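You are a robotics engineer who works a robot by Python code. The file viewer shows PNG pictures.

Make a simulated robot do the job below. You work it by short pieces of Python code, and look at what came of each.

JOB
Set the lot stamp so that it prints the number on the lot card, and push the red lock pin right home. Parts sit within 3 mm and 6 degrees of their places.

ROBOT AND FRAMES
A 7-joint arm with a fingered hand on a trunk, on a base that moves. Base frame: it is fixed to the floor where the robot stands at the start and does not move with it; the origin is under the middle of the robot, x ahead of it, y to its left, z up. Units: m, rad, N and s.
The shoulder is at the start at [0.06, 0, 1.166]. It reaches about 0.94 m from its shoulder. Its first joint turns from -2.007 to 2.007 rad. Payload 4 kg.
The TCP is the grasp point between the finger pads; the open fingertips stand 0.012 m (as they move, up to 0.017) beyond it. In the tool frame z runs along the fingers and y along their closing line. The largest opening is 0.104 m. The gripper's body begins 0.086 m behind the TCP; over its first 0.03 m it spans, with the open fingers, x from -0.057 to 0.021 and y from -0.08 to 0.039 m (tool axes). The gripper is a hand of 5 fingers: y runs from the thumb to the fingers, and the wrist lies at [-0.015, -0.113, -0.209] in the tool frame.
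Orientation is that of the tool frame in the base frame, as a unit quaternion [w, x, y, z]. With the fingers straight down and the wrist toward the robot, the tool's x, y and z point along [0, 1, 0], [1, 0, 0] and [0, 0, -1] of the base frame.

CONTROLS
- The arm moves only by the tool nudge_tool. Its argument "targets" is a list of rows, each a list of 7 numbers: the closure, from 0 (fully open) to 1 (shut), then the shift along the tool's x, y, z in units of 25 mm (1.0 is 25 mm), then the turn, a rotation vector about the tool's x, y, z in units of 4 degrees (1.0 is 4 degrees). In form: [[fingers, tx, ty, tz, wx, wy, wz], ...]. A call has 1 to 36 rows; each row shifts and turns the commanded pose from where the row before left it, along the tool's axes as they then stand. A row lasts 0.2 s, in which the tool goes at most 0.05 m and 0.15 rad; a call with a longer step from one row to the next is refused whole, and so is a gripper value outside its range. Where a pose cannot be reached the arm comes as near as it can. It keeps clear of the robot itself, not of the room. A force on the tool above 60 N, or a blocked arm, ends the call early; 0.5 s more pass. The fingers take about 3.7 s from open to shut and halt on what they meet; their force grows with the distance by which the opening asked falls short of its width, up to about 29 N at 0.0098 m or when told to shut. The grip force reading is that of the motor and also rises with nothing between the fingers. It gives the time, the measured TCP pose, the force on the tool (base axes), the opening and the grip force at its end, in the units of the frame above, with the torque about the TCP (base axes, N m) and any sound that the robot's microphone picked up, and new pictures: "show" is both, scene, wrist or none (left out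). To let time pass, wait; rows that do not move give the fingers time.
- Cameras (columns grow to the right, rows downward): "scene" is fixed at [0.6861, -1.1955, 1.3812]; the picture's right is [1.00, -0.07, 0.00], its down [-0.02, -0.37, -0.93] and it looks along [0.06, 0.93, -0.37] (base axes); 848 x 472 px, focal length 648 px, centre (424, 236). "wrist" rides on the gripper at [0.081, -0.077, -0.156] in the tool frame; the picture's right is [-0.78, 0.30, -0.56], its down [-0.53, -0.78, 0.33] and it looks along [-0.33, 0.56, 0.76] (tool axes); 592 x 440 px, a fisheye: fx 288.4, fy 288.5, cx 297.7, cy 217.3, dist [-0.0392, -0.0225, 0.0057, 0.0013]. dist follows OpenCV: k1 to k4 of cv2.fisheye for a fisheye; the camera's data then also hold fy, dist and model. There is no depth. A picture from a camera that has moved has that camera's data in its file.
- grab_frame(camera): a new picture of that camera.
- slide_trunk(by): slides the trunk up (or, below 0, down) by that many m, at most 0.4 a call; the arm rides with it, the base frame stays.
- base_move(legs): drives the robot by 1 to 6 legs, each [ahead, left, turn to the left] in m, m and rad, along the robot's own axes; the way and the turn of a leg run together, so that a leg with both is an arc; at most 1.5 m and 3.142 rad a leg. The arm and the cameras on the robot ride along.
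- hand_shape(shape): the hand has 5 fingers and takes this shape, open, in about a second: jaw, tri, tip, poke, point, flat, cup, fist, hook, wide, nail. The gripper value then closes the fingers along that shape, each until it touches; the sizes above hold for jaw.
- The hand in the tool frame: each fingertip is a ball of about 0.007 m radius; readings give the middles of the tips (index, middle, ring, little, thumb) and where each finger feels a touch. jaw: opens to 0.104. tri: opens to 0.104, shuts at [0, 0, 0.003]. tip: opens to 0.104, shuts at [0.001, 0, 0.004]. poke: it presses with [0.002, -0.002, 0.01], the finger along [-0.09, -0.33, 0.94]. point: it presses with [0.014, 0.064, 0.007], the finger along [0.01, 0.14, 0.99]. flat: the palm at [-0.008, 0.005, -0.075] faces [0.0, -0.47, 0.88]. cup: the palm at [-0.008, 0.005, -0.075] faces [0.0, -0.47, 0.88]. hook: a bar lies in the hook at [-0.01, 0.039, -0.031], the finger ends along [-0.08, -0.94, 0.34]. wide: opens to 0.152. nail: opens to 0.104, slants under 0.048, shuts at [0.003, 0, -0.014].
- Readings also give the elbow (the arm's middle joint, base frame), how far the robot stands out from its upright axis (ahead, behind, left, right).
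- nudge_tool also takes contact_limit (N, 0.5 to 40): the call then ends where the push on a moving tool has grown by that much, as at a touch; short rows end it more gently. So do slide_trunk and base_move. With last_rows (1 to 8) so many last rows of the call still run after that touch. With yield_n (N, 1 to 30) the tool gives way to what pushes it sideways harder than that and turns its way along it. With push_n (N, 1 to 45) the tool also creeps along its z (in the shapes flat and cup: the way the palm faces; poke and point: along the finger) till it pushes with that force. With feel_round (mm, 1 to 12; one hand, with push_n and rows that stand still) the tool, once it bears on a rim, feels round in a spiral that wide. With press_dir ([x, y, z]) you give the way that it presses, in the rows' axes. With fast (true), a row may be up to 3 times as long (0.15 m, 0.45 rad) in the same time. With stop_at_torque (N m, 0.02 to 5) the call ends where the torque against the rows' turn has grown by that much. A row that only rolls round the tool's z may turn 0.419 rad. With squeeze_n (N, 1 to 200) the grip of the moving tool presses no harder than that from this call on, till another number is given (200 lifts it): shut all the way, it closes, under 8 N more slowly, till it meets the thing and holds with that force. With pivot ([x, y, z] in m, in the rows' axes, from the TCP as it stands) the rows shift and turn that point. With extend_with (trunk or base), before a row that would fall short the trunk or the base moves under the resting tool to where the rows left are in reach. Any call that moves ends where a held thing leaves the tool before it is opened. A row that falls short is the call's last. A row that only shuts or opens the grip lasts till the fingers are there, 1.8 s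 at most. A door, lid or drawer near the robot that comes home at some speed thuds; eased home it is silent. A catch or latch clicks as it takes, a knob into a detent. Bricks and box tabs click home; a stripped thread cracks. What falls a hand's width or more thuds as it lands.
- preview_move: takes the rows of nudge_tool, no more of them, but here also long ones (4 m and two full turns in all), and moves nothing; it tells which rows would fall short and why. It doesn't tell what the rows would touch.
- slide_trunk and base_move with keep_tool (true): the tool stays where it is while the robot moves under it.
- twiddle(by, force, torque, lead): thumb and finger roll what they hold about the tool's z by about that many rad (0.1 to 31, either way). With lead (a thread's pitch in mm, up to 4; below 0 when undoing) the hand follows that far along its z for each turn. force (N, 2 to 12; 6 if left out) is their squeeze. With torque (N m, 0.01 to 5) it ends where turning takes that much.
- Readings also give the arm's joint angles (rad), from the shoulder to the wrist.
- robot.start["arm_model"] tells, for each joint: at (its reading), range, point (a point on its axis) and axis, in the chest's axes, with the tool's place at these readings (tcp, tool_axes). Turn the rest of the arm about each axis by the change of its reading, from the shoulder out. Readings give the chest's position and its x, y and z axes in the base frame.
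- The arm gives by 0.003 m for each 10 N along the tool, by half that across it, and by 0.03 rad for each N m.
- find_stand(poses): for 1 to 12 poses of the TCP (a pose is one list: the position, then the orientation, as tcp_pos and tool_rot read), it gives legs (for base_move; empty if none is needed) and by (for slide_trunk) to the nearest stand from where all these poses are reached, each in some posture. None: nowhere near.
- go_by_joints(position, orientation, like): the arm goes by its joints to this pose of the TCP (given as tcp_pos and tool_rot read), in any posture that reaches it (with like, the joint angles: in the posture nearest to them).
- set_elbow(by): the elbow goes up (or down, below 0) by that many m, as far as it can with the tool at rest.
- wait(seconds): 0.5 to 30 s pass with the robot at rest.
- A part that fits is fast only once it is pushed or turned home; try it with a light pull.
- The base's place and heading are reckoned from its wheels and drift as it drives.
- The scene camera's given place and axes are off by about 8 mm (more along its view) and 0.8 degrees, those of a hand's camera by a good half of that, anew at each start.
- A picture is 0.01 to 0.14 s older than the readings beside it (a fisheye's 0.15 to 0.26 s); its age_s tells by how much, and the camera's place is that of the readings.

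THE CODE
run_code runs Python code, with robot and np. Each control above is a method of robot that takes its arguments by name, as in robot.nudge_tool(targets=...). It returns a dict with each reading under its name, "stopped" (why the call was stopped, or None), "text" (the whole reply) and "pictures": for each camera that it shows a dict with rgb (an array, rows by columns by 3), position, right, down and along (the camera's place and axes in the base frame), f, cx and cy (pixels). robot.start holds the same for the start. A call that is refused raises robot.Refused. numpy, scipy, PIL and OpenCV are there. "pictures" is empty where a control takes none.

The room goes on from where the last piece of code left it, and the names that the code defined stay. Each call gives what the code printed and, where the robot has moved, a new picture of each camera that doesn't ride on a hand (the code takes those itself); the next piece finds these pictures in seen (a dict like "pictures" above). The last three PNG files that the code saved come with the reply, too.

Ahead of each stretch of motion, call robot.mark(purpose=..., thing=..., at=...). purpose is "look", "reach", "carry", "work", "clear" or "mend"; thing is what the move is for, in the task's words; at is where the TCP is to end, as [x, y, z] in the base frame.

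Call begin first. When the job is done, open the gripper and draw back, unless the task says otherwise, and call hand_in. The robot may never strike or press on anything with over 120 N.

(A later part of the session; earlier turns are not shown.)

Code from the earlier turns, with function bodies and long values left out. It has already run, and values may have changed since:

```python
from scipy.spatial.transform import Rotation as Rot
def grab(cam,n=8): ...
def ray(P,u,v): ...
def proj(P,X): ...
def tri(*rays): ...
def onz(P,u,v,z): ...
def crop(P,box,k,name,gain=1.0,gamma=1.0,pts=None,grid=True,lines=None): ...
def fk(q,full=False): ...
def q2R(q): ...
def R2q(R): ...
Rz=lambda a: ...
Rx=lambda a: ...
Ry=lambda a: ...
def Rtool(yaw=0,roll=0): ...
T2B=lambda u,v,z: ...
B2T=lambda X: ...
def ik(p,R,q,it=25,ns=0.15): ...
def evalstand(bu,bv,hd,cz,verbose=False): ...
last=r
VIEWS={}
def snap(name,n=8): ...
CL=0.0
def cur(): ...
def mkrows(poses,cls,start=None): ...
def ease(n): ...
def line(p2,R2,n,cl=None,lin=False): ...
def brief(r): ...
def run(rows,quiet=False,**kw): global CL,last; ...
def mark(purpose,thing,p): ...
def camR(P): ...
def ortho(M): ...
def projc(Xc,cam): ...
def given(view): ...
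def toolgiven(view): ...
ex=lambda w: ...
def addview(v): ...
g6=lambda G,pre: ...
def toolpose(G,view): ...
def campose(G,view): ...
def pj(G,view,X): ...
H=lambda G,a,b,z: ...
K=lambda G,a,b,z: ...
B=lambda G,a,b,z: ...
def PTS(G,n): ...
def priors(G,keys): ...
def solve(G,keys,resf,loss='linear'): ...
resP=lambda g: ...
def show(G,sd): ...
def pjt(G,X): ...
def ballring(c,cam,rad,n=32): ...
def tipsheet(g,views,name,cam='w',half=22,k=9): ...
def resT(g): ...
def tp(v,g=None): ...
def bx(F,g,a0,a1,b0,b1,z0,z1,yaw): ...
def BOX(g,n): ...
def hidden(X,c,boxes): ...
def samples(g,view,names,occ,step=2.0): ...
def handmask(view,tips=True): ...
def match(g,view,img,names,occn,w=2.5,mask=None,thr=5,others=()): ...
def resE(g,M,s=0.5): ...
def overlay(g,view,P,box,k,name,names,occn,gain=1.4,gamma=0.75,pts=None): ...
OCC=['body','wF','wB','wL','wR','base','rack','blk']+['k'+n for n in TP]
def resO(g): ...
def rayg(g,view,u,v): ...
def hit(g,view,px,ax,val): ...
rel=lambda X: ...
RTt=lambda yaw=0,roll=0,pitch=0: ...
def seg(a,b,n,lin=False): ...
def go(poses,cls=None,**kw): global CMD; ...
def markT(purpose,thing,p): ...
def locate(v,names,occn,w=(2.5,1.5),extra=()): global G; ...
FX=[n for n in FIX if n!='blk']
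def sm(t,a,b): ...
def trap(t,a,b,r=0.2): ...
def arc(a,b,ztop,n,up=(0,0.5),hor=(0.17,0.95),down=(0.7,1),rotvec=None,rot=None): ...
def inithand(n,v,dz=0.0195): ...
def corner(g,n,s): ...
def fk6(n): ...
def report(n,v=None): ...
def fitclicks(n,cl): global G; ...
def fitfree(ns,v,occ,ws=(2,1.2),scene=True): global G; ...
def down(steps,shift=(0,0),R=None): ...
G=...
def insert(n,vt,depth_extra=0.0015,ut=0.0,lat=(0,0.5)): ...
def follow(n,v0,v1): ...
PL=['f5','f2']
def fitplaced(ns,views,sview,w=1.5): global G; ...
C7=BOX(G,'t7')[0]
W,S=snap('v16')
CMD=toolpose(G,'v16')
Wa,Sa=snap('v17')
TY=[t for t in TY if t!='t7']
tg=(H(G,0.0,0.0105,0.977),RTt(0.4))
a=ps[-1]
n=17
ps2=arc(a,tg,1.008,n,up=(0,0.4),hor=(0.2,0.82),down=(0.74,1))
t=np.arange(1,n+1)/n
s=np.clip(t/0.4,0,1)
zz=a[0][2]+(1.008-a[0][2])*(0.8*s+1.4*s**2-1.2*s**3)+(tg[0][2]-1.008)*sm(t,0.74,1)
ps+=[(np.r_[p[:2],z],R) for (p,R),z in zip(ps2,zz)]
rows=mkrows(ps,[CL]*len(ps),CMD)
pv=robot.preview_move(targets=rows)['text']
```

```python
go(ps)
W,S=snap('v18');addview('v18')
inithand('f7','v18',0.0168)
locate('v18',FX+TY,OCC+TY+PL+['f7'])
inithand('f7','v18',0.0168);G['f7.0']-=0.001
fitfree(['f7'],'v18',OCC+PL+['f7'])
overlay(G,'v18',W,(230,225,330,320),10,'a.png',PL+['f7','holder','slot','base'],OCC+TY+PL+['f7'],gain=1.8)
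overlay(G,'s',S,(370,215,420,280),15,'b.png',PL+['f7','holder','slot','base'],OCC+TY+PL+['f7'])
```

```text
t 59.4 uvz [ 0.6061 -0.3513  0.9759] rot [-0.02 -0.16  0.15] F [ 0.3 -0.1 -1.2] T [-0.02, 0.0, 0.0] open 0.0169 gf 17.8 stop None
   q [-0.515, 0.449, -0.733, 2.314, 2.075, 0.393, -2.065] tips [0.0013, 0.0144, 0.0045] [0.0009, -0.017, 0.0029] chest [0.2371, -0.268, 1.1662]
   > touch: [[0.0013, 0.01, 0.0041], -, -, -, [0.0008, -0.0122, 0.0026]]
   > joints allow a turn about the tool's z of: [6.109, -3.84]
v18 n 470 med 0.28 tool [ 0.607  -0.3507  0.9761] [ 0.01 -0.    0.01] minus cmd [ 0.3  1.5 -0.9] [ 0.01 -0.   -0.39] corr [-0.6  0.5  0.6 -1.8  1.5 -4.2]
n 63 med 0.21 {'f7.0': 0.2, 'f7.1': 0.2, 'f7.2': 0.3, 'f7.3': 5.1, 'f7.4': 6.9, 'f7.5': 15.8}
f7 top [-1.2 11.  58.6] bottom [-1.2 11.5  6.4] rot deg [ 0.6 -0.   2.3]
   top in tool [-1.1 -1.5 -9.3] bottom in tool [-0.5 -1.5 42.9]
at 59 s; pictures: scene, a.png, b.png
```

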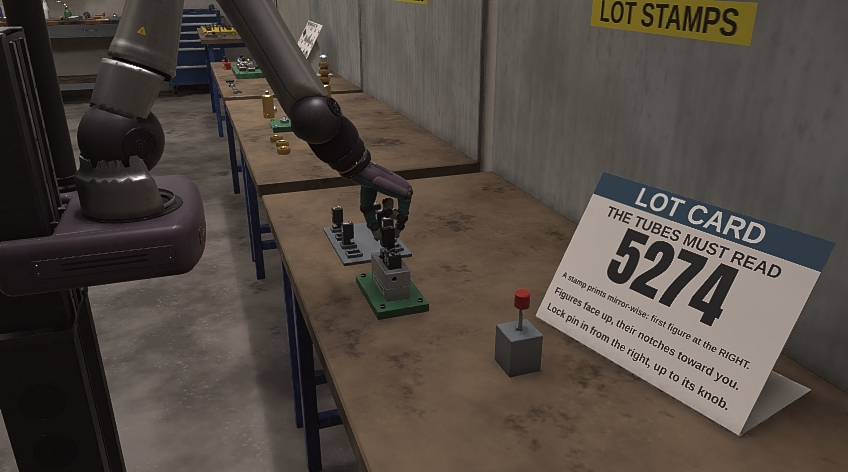

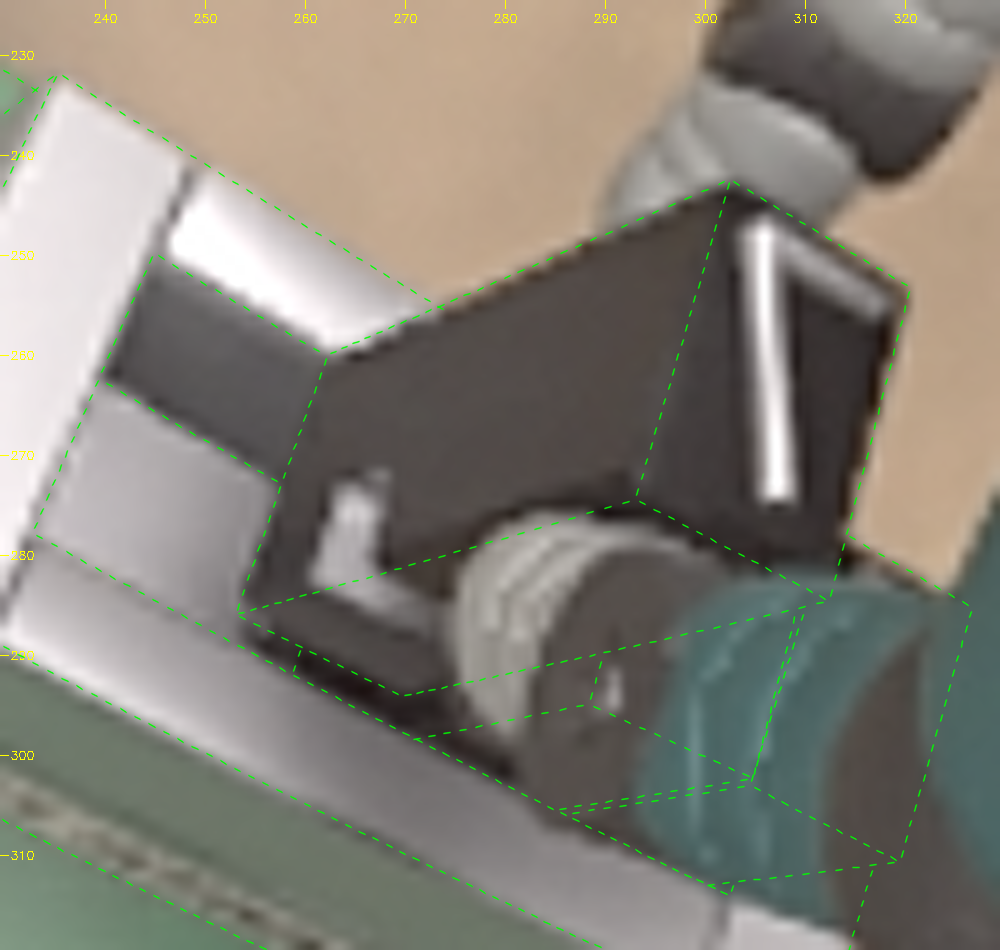

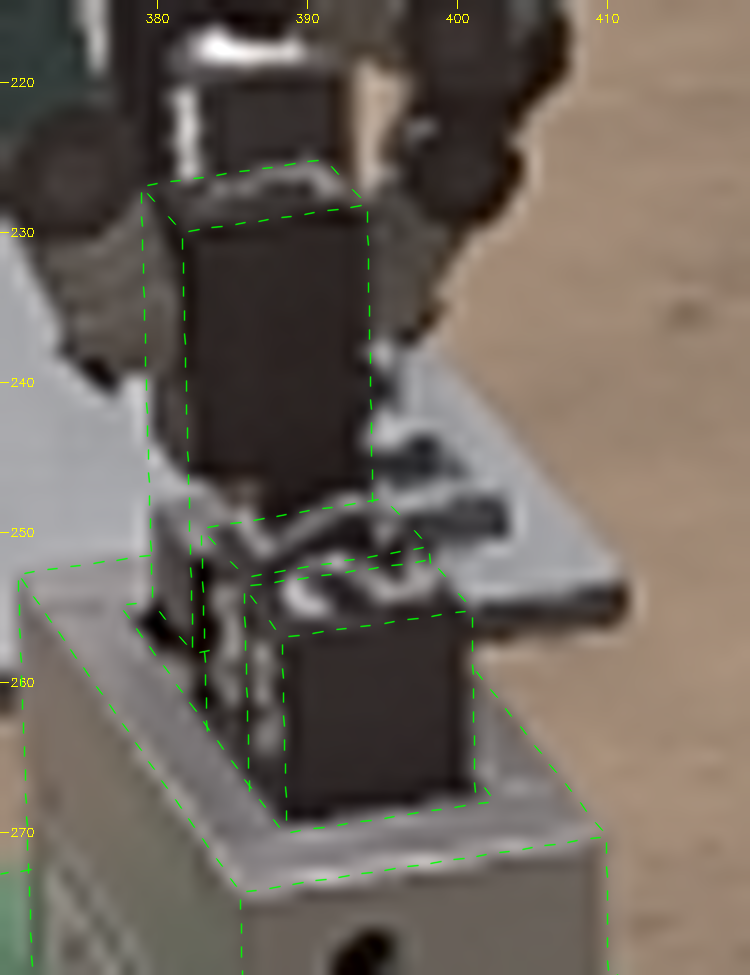

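```python
ps=insert('f7',0.0070,ut=-0.0001)
Rn=Rz(np.radians(-0.7))@CMD[1]
r=go([(p,Rn) for p,R in ps],contact_limit=3)
W,S=snap('v19');addview('v19')
locate('v19',FX+TY,OCC+TY+PL+['f7']);follow('f7','v18','v19')
fitfree(['f7'],'v19',OCC+PL+['f7'])
overlay(G,'v19',W,(230,225,330,320),10,'a.png',PL+['f7','holder','slot','base'],OCC+TY+PL+['f7'],gain=1.8)
overlay(G,'s',S,(370,220,420,285),15,'b.png',PL+['f7','holder','slot','base'],OCC+TY+PL+['f7'])
```

```text
depth 0.035021048971671354
du,dv 0.0011071392376791334 -0.004383127730226977 15
t 63.0 uvz [ 0.6071 -0.3551  0.9408] rot [ 0.09  0.07 -0.43] F [ 0.4 -0.1 -0.4] T [0.0, 0.0, -0.01] open 0.0169 gf 18.3 stop stopped in row 15: the force on the tool changed by as much as was asked; the commanded pose now lies on the row's line, as far along as the tool got
   q [-0.524, 0.611, -0.756, 2.311, 2.246, 0.522, -2.164] tips [0.0013, 0.0144, 0.0045] [0.0004, -0.0156, 0.0022] chest [0.2371, -0.268, 1.1662]
   > touch: [[0.0006, 0.0097, 0.0037], -, -, -, [0.0012, -0.012, 0.0028]]
   > joints allow a turn about the tool's z of: [6.109, -4.014]
   > stopped in row 15: the force on the tool changed by as much as was asked; the commanded pose now lies on the row's line, as far along as the tool got
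CMD reset
v19 n 486 med 0.3 tool [ 0.6081 -0.355   0.9415] [-0.06 -0.03 -0.56] minus cmd [0.9 0.1 0.7] [-0.15 -0.1  -0.13] corr [-0.3 -0.5  0.4 -1.1 -1.4 -3.4]
n 29 med 0.25 {'f7.0': 0.7, 'f7.1': 0.6, 'f7.2': 0.3, 'f7.3': 31.8, 'f7.4': 33.9, 'f7.5': 18.3}
f7 top [-0.9  7.9 24.1] bottom [ -1.2   8.6 -28.1] rot deg [0.8 0.3 2.5]
   top in tool [ 0.1 -2.2 -9.3] bottom in tool [ 0.9 -2.6 42.9]
at 63 s; pictures: scene, a.png, b.png
```

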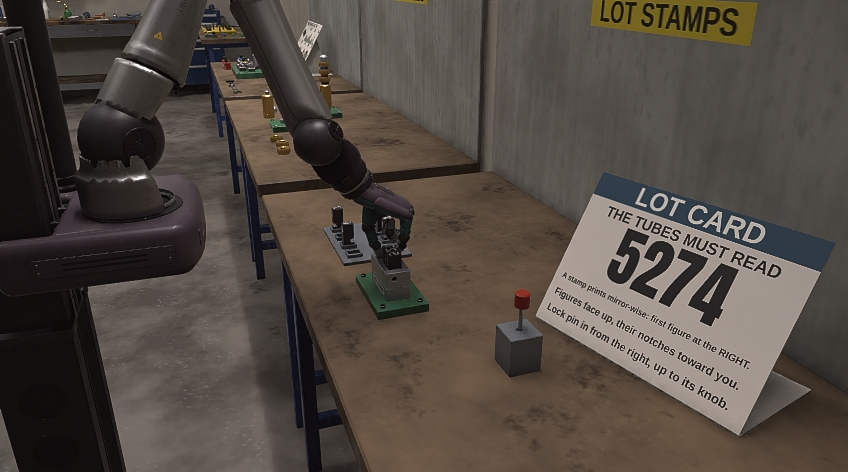

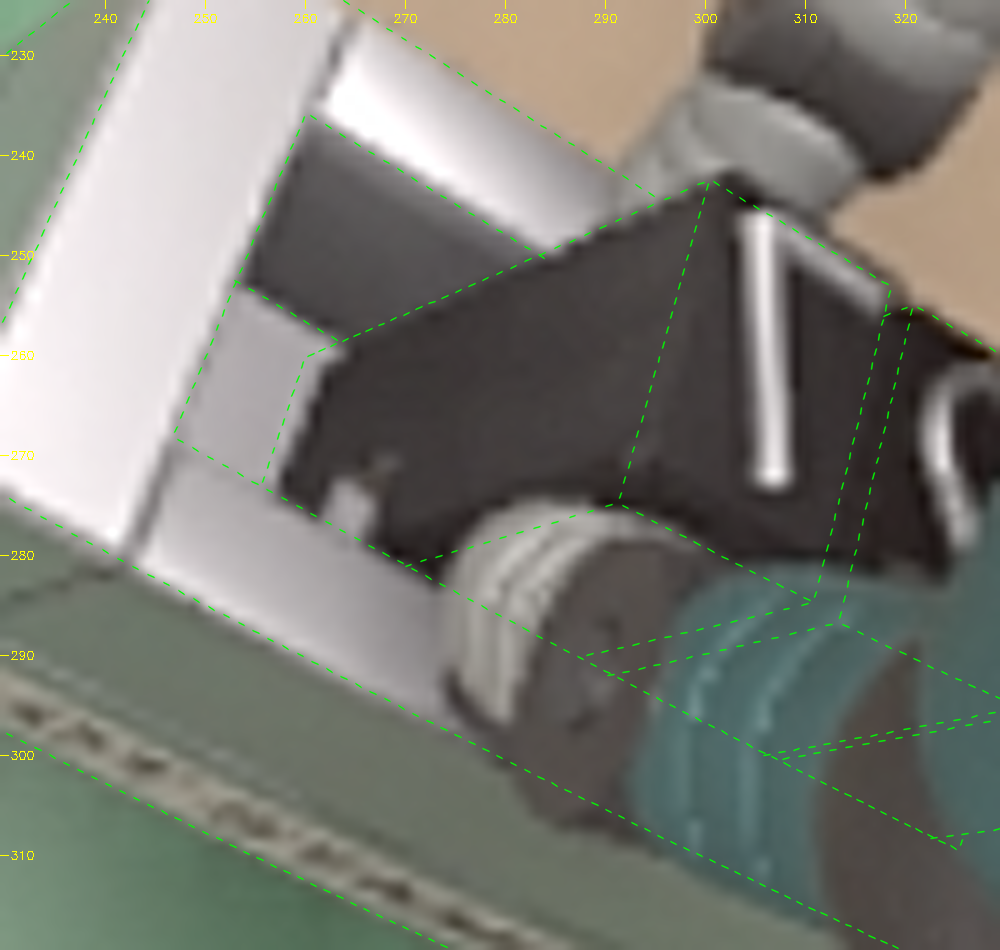

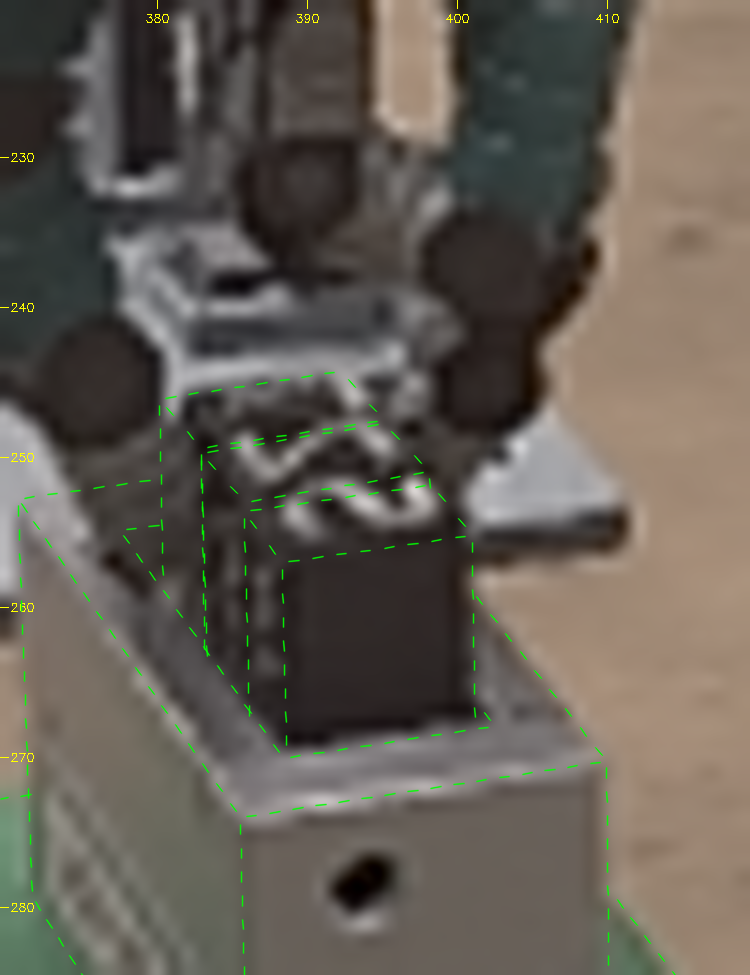

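```python
CMD=toolpose(G,'v19')
markT('clear','figure 7',CMD[0]+[0,0,0.03])
go([CMD],0.62,quiet=True)
W,S=snap('v20');addview('v20')
PL=['f5','f2','f7']
G['f7.0'],G['f7.1'],G['f7.2']=map(float,H(G,-0.0005,0.007,G['f2.2']));G['f7.5']=0.02
locate('v20',FX+TY,OCC+TY+PL)
fitplaced(['f7'],['v20'],None)
overlay(G,'v20',W,(230,215,350,320),8,'a.png',PL+['holder','slot','base'],OCC+TY+PL,gain=1.8)
C4=BOX(G,'t4')[0];print(C4)
tg=(np.array([C4[0]-0.0012,C4[1],0.942]),RTt(180))
markT('reach','figure 4 in the rack',tg[0]-[0,0,0.032])
ps=arc(CMD,tg,0.99,31,up=(0,0.18),hor=(0.1,0.78),down=(0.76,1),rotvec=[0,0,np.pi],rot=(0.1,0.99))
rows=mkrows(ps+[(tg[0]-[0,0,0.032],tg[1])],[CL]*(len(ps)+1),CMD);print(np.abs(np.array(rows)).max(0).round(2));pv=robot.preview_move(targets=rows)['text'];print(pv)
assert 'every row is in reach' in pv
go(ps)
W,S=snap('v21');addview('v21')
locate('v21',FX+TY,OCC+TY+PL)
overlay(G,'v21',W,(0,0,592,440),2,'b.png',TY+PL+['holder'],OCC+TY+PL,gain=1.4)
overlay(G,'v21',W,(200,190,360,350),6,'c.png',TY,OCC+TY+PL,gain=1.6)
```

```text
v20 n 474 med 0.33 tool [ 0.6082 -0.355   0.9416] [-0.01 -0.04 -0.54] minus cmd [0.1 0.  0.1] [ 0.05 -0.01  0.02] corr [-0.2 -0.6  0.3 -0.3 -1.6 -3.2]
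f7 top [-1.1  7.5 24.3] bottom [ -1.1   7.5 -28. ] rot deg [0.  0.  1.9]
[ 0.66791903 -0.08926882  0.89322979]
[0.62 0.52 0.75 1.28 0.   0.   2.05]
every row is in reach
fingertips at the last pose, as now bent (base frame): [[0.64, 0.086, 0.908], [0.668, 0.103, 0.959], [0.667, 0.119, 0.968], [0.665, 0.13, 0.974], [0.692, 0.101, 0.909]]
t 71.1 uvz [ 0.6679 -0.0901  0.9429] rot [  0.     0.   179.74] F [-0.4 -0.3  0.3] T [0.06, -0.02, 0.02] open 0.0393 gf 0.1 stop None
   q [-0.538, 1.108, -0.243, 0.991, 0.429, 1.686, -2.878] tips [0.0003, 0.0273, 0.0038] [0.0003, -0.0273, 0.0036] chest [0.2378, -0.2661, 1.1675]
   > joints allow a turn about the tool's z of: [6.283, -0.873]
v21 n 715 med 0.23 tool [ 0.669  -0.0913  0.9456] [  0.45  -0.53 179.26] minus cmd [ 2.3 -2.   3.6] [ 0.34  0.29 -0.74] corr [ 1.3 -1.7  3.1  6.7  5.7 -9.4]
at 71 s; pictures: scene, a.png, b.png, c.png
```

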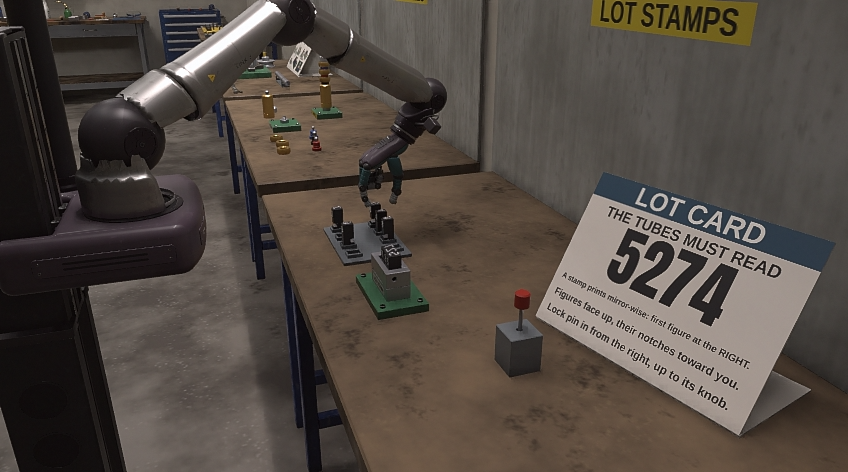

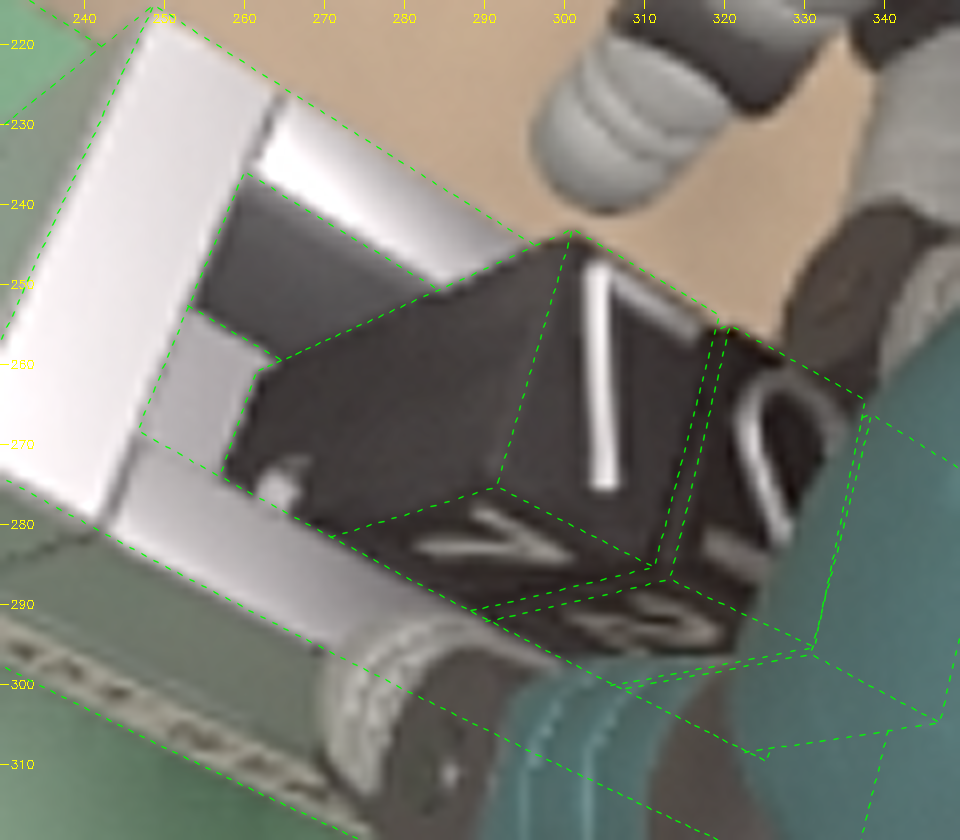

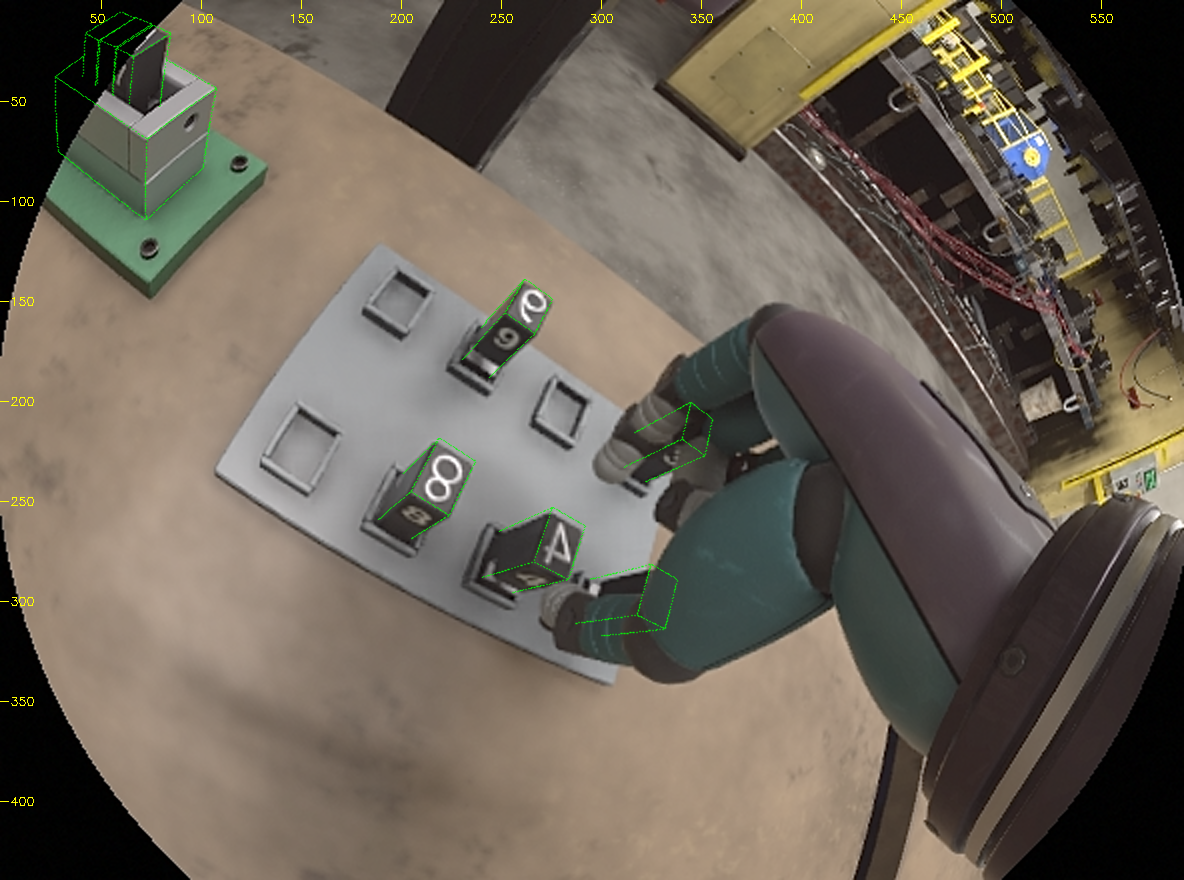

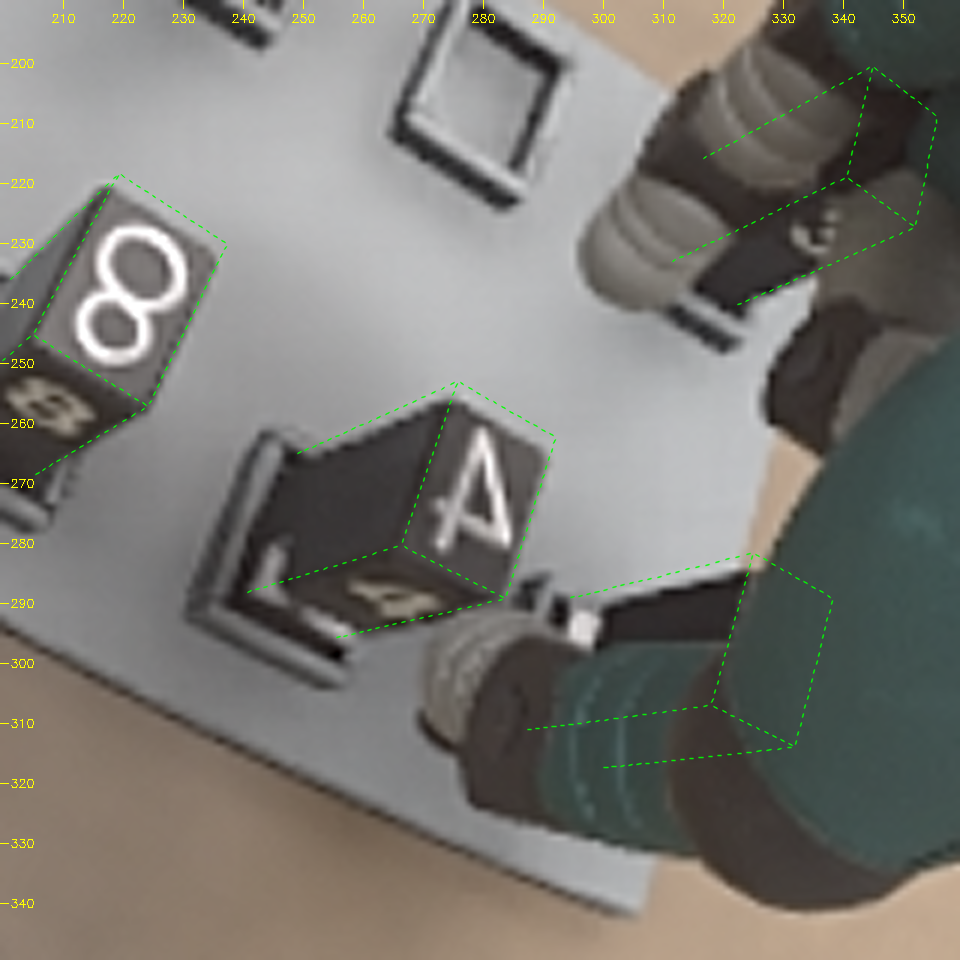

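```python
FX=['holder','slot','base','rack']
for nm in (FX+TY,['rack']+TY,TY):
    for i in range(6): G['v21_%d'%i]=0.
    locate('v21',nm,OCC+TY+PL,w=(2.5,2,1.5))
for i in range(6): G['v21_%d'%i]=0.
locate('v21',['rack']+TY,OCC+TY+PL,w=(2.5,2,1.5))
overlay(G,'v21',W,(0,0,360,360),3,'b.png',TY+PL+FX,OCC+TY+PL,gain=1.4)
overlay(G,'v21',W,(200,190,360,350),6,'c.png',TY,OCC+TY+PL,gain=1.6)
```

```text
v21 n 530 med 0.14 tool [ 0.667  -0.0912  0.9451] [-1.5000e-01 -4.3000e-01  1.7956e+02] minus cmd [ 0.3 -1.9  3.1] [ 0.27 -0.1  -0.44] corr [-0.7 -1.6  2.6  5.6 -1.  -4.2]
v21 n 274 med 0.17 tool [ 0.667  -0.0912  0.9452] [ -0.18  -0.54 179.7 ] minus cmd [ 0.3 -2.   3.2] [ 0.34 -0.12 -0.3 ] corr [-0.7 -1.7  2.7  6.9 -1.3 -1.9]
v21 n 143 med 0.41 tool [ 0.667  -0.0913  0.9452] [-2.0000e-02 -9.3000e-01  1.7978e+02] minus cmd [ 0.3 -2.   3.2] [ 0.59 -0.01 -0.22] corr [-0.7 -1.7  2.7 11.2  0.5 -0.4]
v21 n 274 med 0.17 tool [ 0.667  -0.0912  0.9452] [ -0.18  -0.54 179.7 ] minus cmd [ 0.3 -2.   3.2] [ 0.34 -0.12 -0.3 ] corr [-0.7 -1.7  2.7  6.9 -1.3 -1.9]
at 71 s; pictures: b.png, c.png
```

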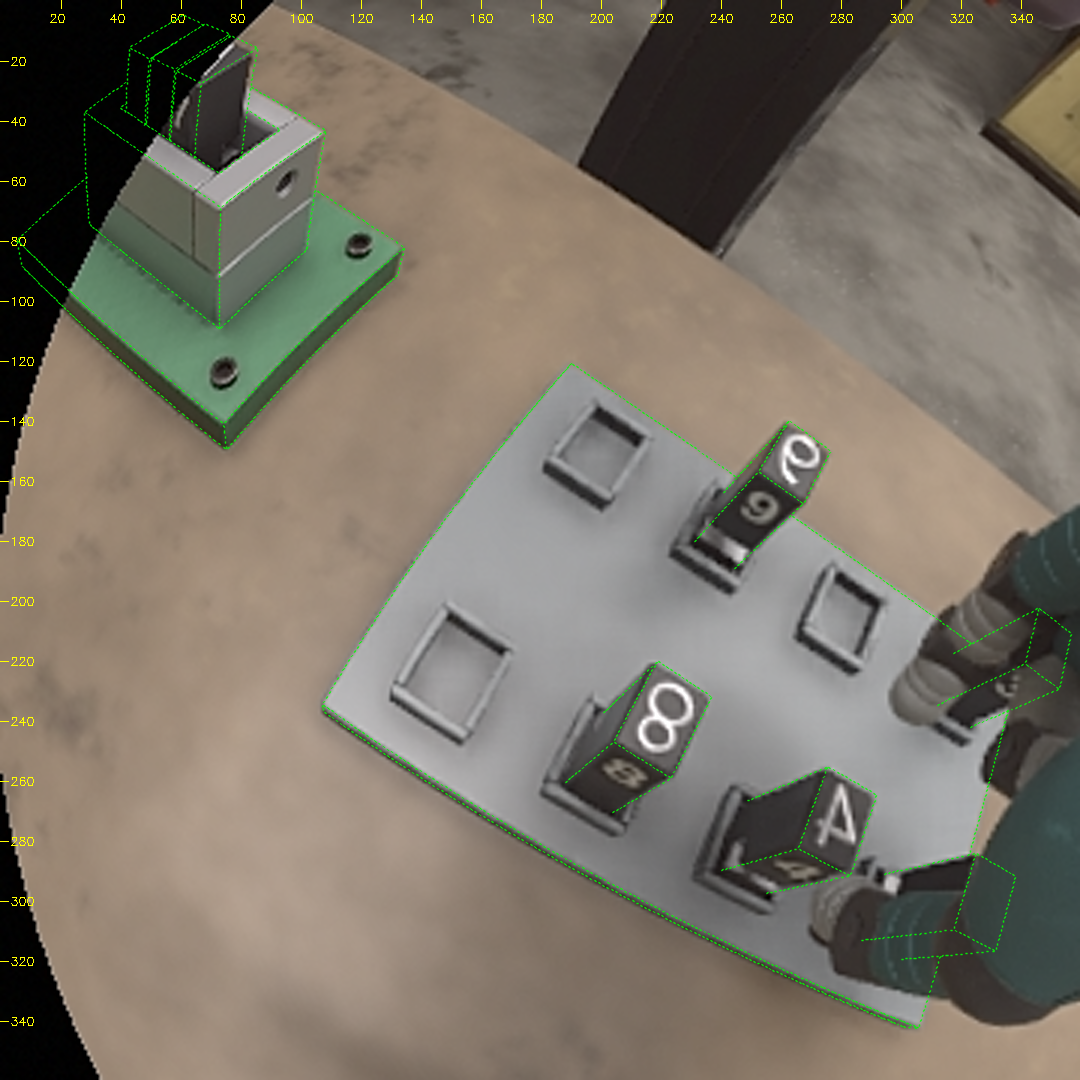

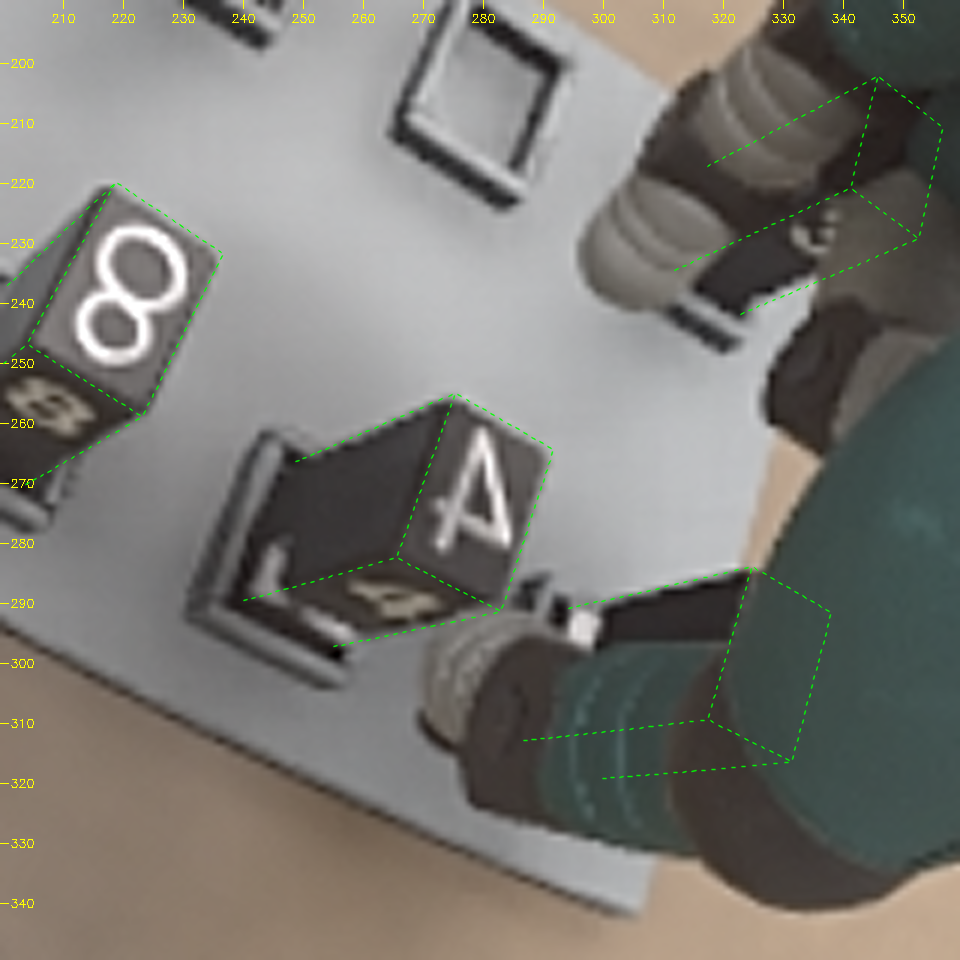

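```python
CMD=toolpose(G,'v21')
tg=(np.array([C4[0]-0.0012,C4[1],0.9102]),RTt(180.3))
go(seg(CMD,tg,4),[0.62,0.62,0.63,0.66])
W,S=snap('v22');addview('v22')
for i in range(6): G['v22_%d'%i]=G['v21_%d'%i]
locate('v22',FX+TY,OCC+TY+PL,w=(2.5,2,1.5))
CMD=toolpose(G,'v22');print(tg[0]-CMD[0])
assert np.linalg.norm(tg[0]-CMD[0])<0.003
go([tg,tg,tg],[0.68,1,1],squeeze_n=18)
W,S=snap('v23');addview('v23')
for i in range(6): G['v23_%d'%i]=G['v22_%d'%i]
TY=[t for t in TY if t!='t4']
locate('v23',FX+TY,OCC+TY+PL+['t4'],w=(2.5,2,1.5))
overlay(G,'v23',W,(230,215,340,320),8,'a.png',['t4'],OCC+TY+['t4'],gain=1.8)
```

```text
t 72.5 uvz [ 0.6643 -0.0873  0.9081] rot [-3.0000e-02 -2.5000e-01 -1.7928e+02] F [-0.2 -0.6 -0.1] T [-0.02, 0.0, -0.01] open 0.0371 gf 0.1 stop None
   q [-0.536, 1.171, -0.223, 0.977, 0.417, 1.641, -2.89] tips [-0.0004, 0.0242, 0.0049] [0.0, -0.0263, 0.0029] chest [0.2378, -0.2661, 1.1675]
   > joints allow a turn about the tool's z of: [6.283, -0.873]
v22 n 507 med 0.18 tool [ 0.6652 -0.0892  0.909 ] [ 5.0000e-02  1.6000e-01 -1.7944e+02] minus cmd [-1.5  0.1 -1.2] [ 0.11 -0.03  0.26] corr [-0.9 -0.2  1.   4.2 -2.3 -3.8]
[ 1.51597499e-03 -8.65730400e-05  1.16374544e-03]
t 75.4 uvz [ 0.6672 -0.0887  0.9083] rot [  -0.43   -0.33 -179.85] F [ 0.2  0.6 -0.2] T [0.0, -0.03, 0.01] open 0.015 gf 18.6 stop None
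   q [-0.531, 1.173, -0.223, 0.969, 0.421, 1.648, -2.883] tips [0.0013, 0.0138, 0.004] [-0.0009, -0.0166, 0.0025] chest [0.2379, -0.266, 1.1674]
   > mean force: [-0.21, 0.06, -0.04]
   > touch: [[0.0013, 0.0097, 0.0042], -, -, -, [0.0006, -0.0123, 0.0038]]
   > joints allow a turn about the tool's z of: [6.283, -0.873]
v23 n 438 med 0.24 tool [ 0.6664 -0.0892  0.9112] [   0.69    0.62 -179.54] minus cmd [-0.3  0.1  1. ] [ 0.4  -0.44  0.15] corr [ -0.8  -0.9   1.2  11.1 -10.2   1.6]
at 75 s; pictures: scene, a.png
```

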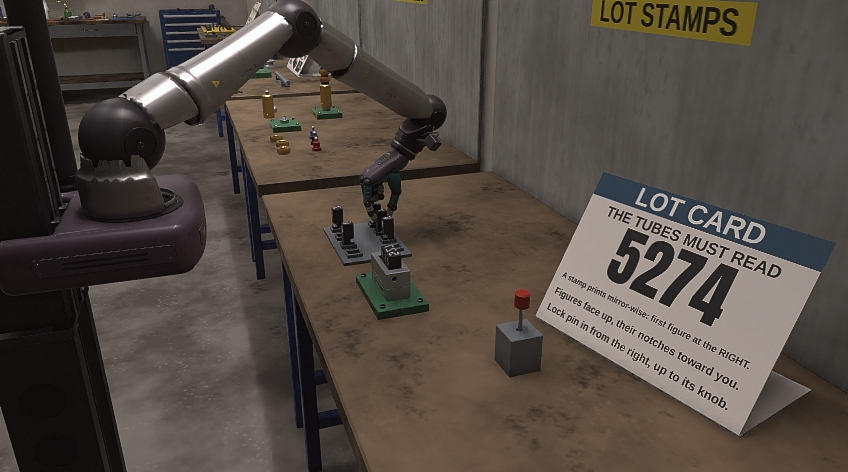

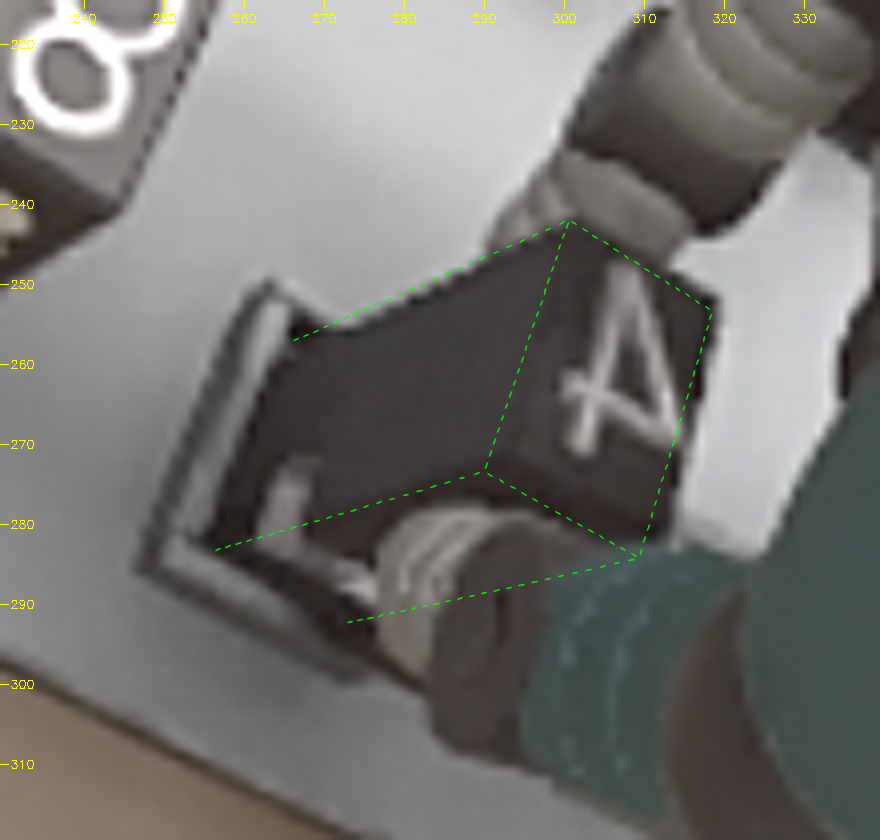

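```python
markT('carry','figure 4 into the stamp, leftmost place',H(G,0.0015,0.024,0.941))
go(down([-2,-3,-5,-7,-9,-9]),contact_limit=None) if False else go(down([-2,-3,-5,-7,-9,-9]))
W,S=snap('v24',3)
crop(W,(230,215,340,320),6,'a.png',gain=1.8,gamma=0.75)
d=np.abs(W['rgb'][245:275,298:316]-VIEWS['v23']['w']['rgb'][245:275,298:316]).mean()
cc=np.corrcoef(W['rgb'][248:275,298:315].ravel(),VIEWS['v23']['w']['rgb'][248:275,298:315].ravel())[0,1];print(d,cc)
assert cc>0.6 and last['grasp_force']>12
tg=(H(G,0.002,0.0285,0.980),RTt(0.15))
ps=arc(CMD,tg,1.008,35,up=(0,0.22),hor=(0.1,0.86),down=(0.82,1),rotvec=[0,0,-np.radians(180.15)],rot=(0.0,0.86))
rows=mkrows(ps,[1]*len(ps),CMD);print(np.abs(np.array(rows)).max(0).round(2));pv=robot.preview_move(targets=rows)['text'];print(pv)
assert 'every row is in reach' in pv
go(ps)
W,S=snap('v25');addview('v25')
inithand('f4','v25',0.0168)
locate('v25',FX+TY,OCC+TY+PL+['f4'],w=(2.5,2,1.5))
inithand('f4','v25',0.0172);G['f4.0']-=0.001
fitfree(['f4'],'v25',OCC+PL+['f4'],ws=(2.5,2,1.2))
overlay(G,'v25',W,(230,225,330,320),10,'b.png',PL+['f4','holder','slot','base'],OCC+TY+PL+['f4'],gain=1.8)
overlay(G,'s',S,(365,210,420,280),14,'c.png',PL+['f4','holder','slot','base'],OCC+TY+PL+['f4'])
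```

```text
t 77.0 uvz [ 0.667  -0.089   0.9444] rot [  -0.43   -0.33 -179.76] F [-0.4 -0.6 -1.3] T [0.04, 0.03, 0.01] open 0.0149 gf 18.3 stop None
   q [-0.527, 1.112, -0.216, 0.977, 0.405, 1.695, -2.869] tips [0.0013, 0.0138, 0.004] [0.0018, -0.0163, 0.0034] chest [0.2378, -0.2662, 1.1674]
   > touch: [[0.0011, 0.01, 0.0044], -, -, -, [0.0002, -0.0127, 0.0036]]
   > joints allow a turn about the tool's z of: [6.283, -0.873]
9.859439300411523 0.70048498778576
[1.   0.34 0.57 0.48 0.   0.   1.87]
every row is in reach
fingertips at the last pose, as now bent (base frame): [[0.691, -0.151, 0.977], [0.677, -0.165, 1.039], [0.681, -0.181, 1.047], [0.683, -0.193, 1.052], [0.661, -0.16, 0.978]]
t 84.3 uvz [ 0.6106 -0.3332  0.9803] rot [-0.19  0.43  0.15] F [-0.1 -0.6 -1. ] T [0.02, -0.01, -0.01] open 0.0154 gf 18.3 stop None
   q [-0.536, 0.414, -0.679, 2.302, 2.073, 0.311, -2.03] tips [0.0055, 0.0141, 0.0039] [0.0044, -0.0159, 0.0027] chest [0.2366, -0.269, 1.166]
   > touch: [[0.0052, 0.0105, 0.004], -, -, -, [0.0038, -0.0116, 0.0029]]
   > joints allow a turn about the tool's z of: [5.934, -4.014]
v25 n 328 med 0.19 tool [ 0.6105 -0.3336  0.9812] [-0.13  0.5   0.19] minus cmd [1.8 0.6 1.2] [-0.13  0.5   0.04] corr [ 0.7 -0.1  0.4  1.8  0.6  0. ]
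n 44 med 0.19 {'f4.0': 0.2, 'f4.1': 0.2, 'f4.2': 0.4, 'f4.3': 4.3, 'f4.4': 9.6, 'f4.5': 20.0}
f4 top [ 3.6 27.3 62.5] bottom [ 2.2 29.7 10.4] rot deg [2.6 1.5 1.7]
   top in tool [-1.8 -0.3 -8. ] bottom in tool [ 0.7 -1.2 44.1]
at 84 s; pictures: scene, a.png, b.png, c.png
```

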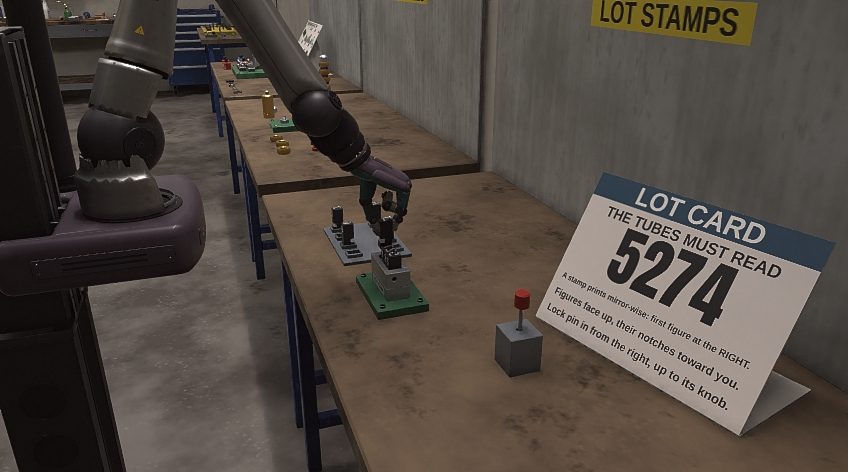

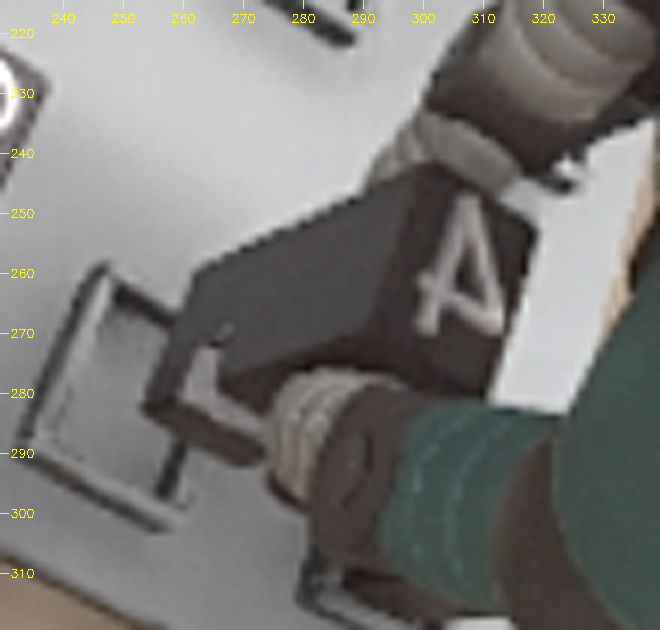

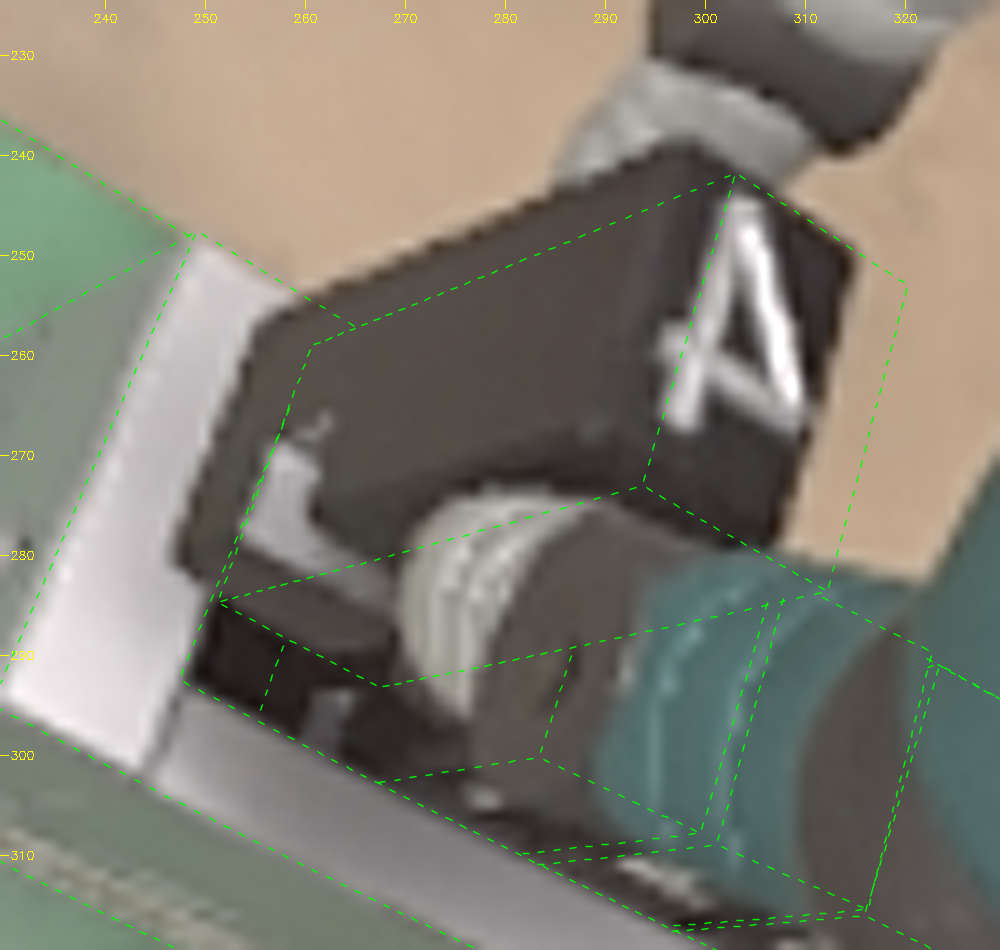

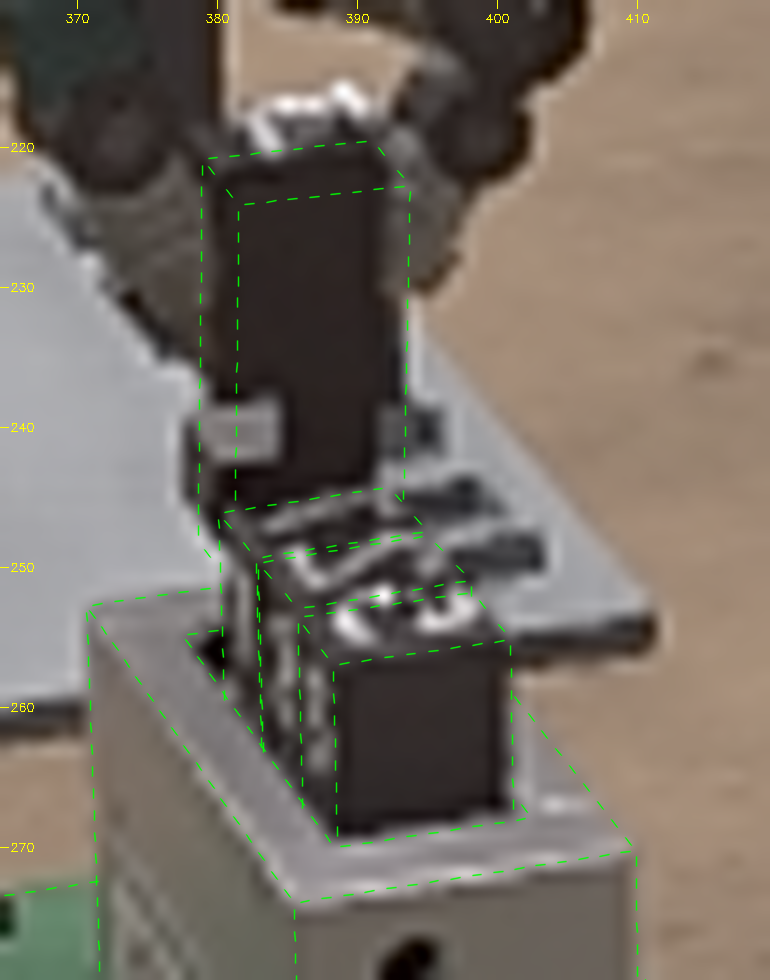

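```python
inithand('f4','v25',0.016);G['f4.0']-=0.0005;G['f4.1']+=0.0045
locate('v25',FX+TY,OCC+TY+PL+['f4'],w=(2,1.5))
fitfree(['f4'],'v25',OCC+PL+['f4'],ws=(2.5,2,1.2,1.2))
overlay(G,'v25',W,(230,225,330,320),10,'b.png',PL+['f4','holder','slot','base'],OCC+TY+PL+['f4'],gain=1.8)
overlay(G,'s',S,(365,210,420,280),14,'c.png',PL+['f4','holder','slot','base'],OCC+TY+PL+['f4'])
crop(W,(230,225,330,320),10,'a.png',gain=3,gamma=0.9)
```

```text
v25 n 319 med 0.19 tool [ 0.6105 -0.3336  0.9814] [-0.14  0.53  0.18] minus cmd [1.8 0.7 1.4] [-0.14  0.53  0.03] corr [ 0.6 -0.1  0.6  1.7  1.1 -0.1]
n 70 med 0.18 {'f4.0': 0.2, 'f4.1': 0.2, 'f4.2': 0.3, 'f4.3': 3.8, 'f4.4': 6.3, 'f4.5': 11.6}
f4 top [ 2.2 32.9 65.3] bottom [ 1.2 35.6 13.2] rot deg [2.9 1.  1.9]
   top in tool [  3.8  -1.7 -10.7] bottom in tool [ 6.5 -2.1 41.5]
at 84 s; pictures: b.png, c.png, a.png
```

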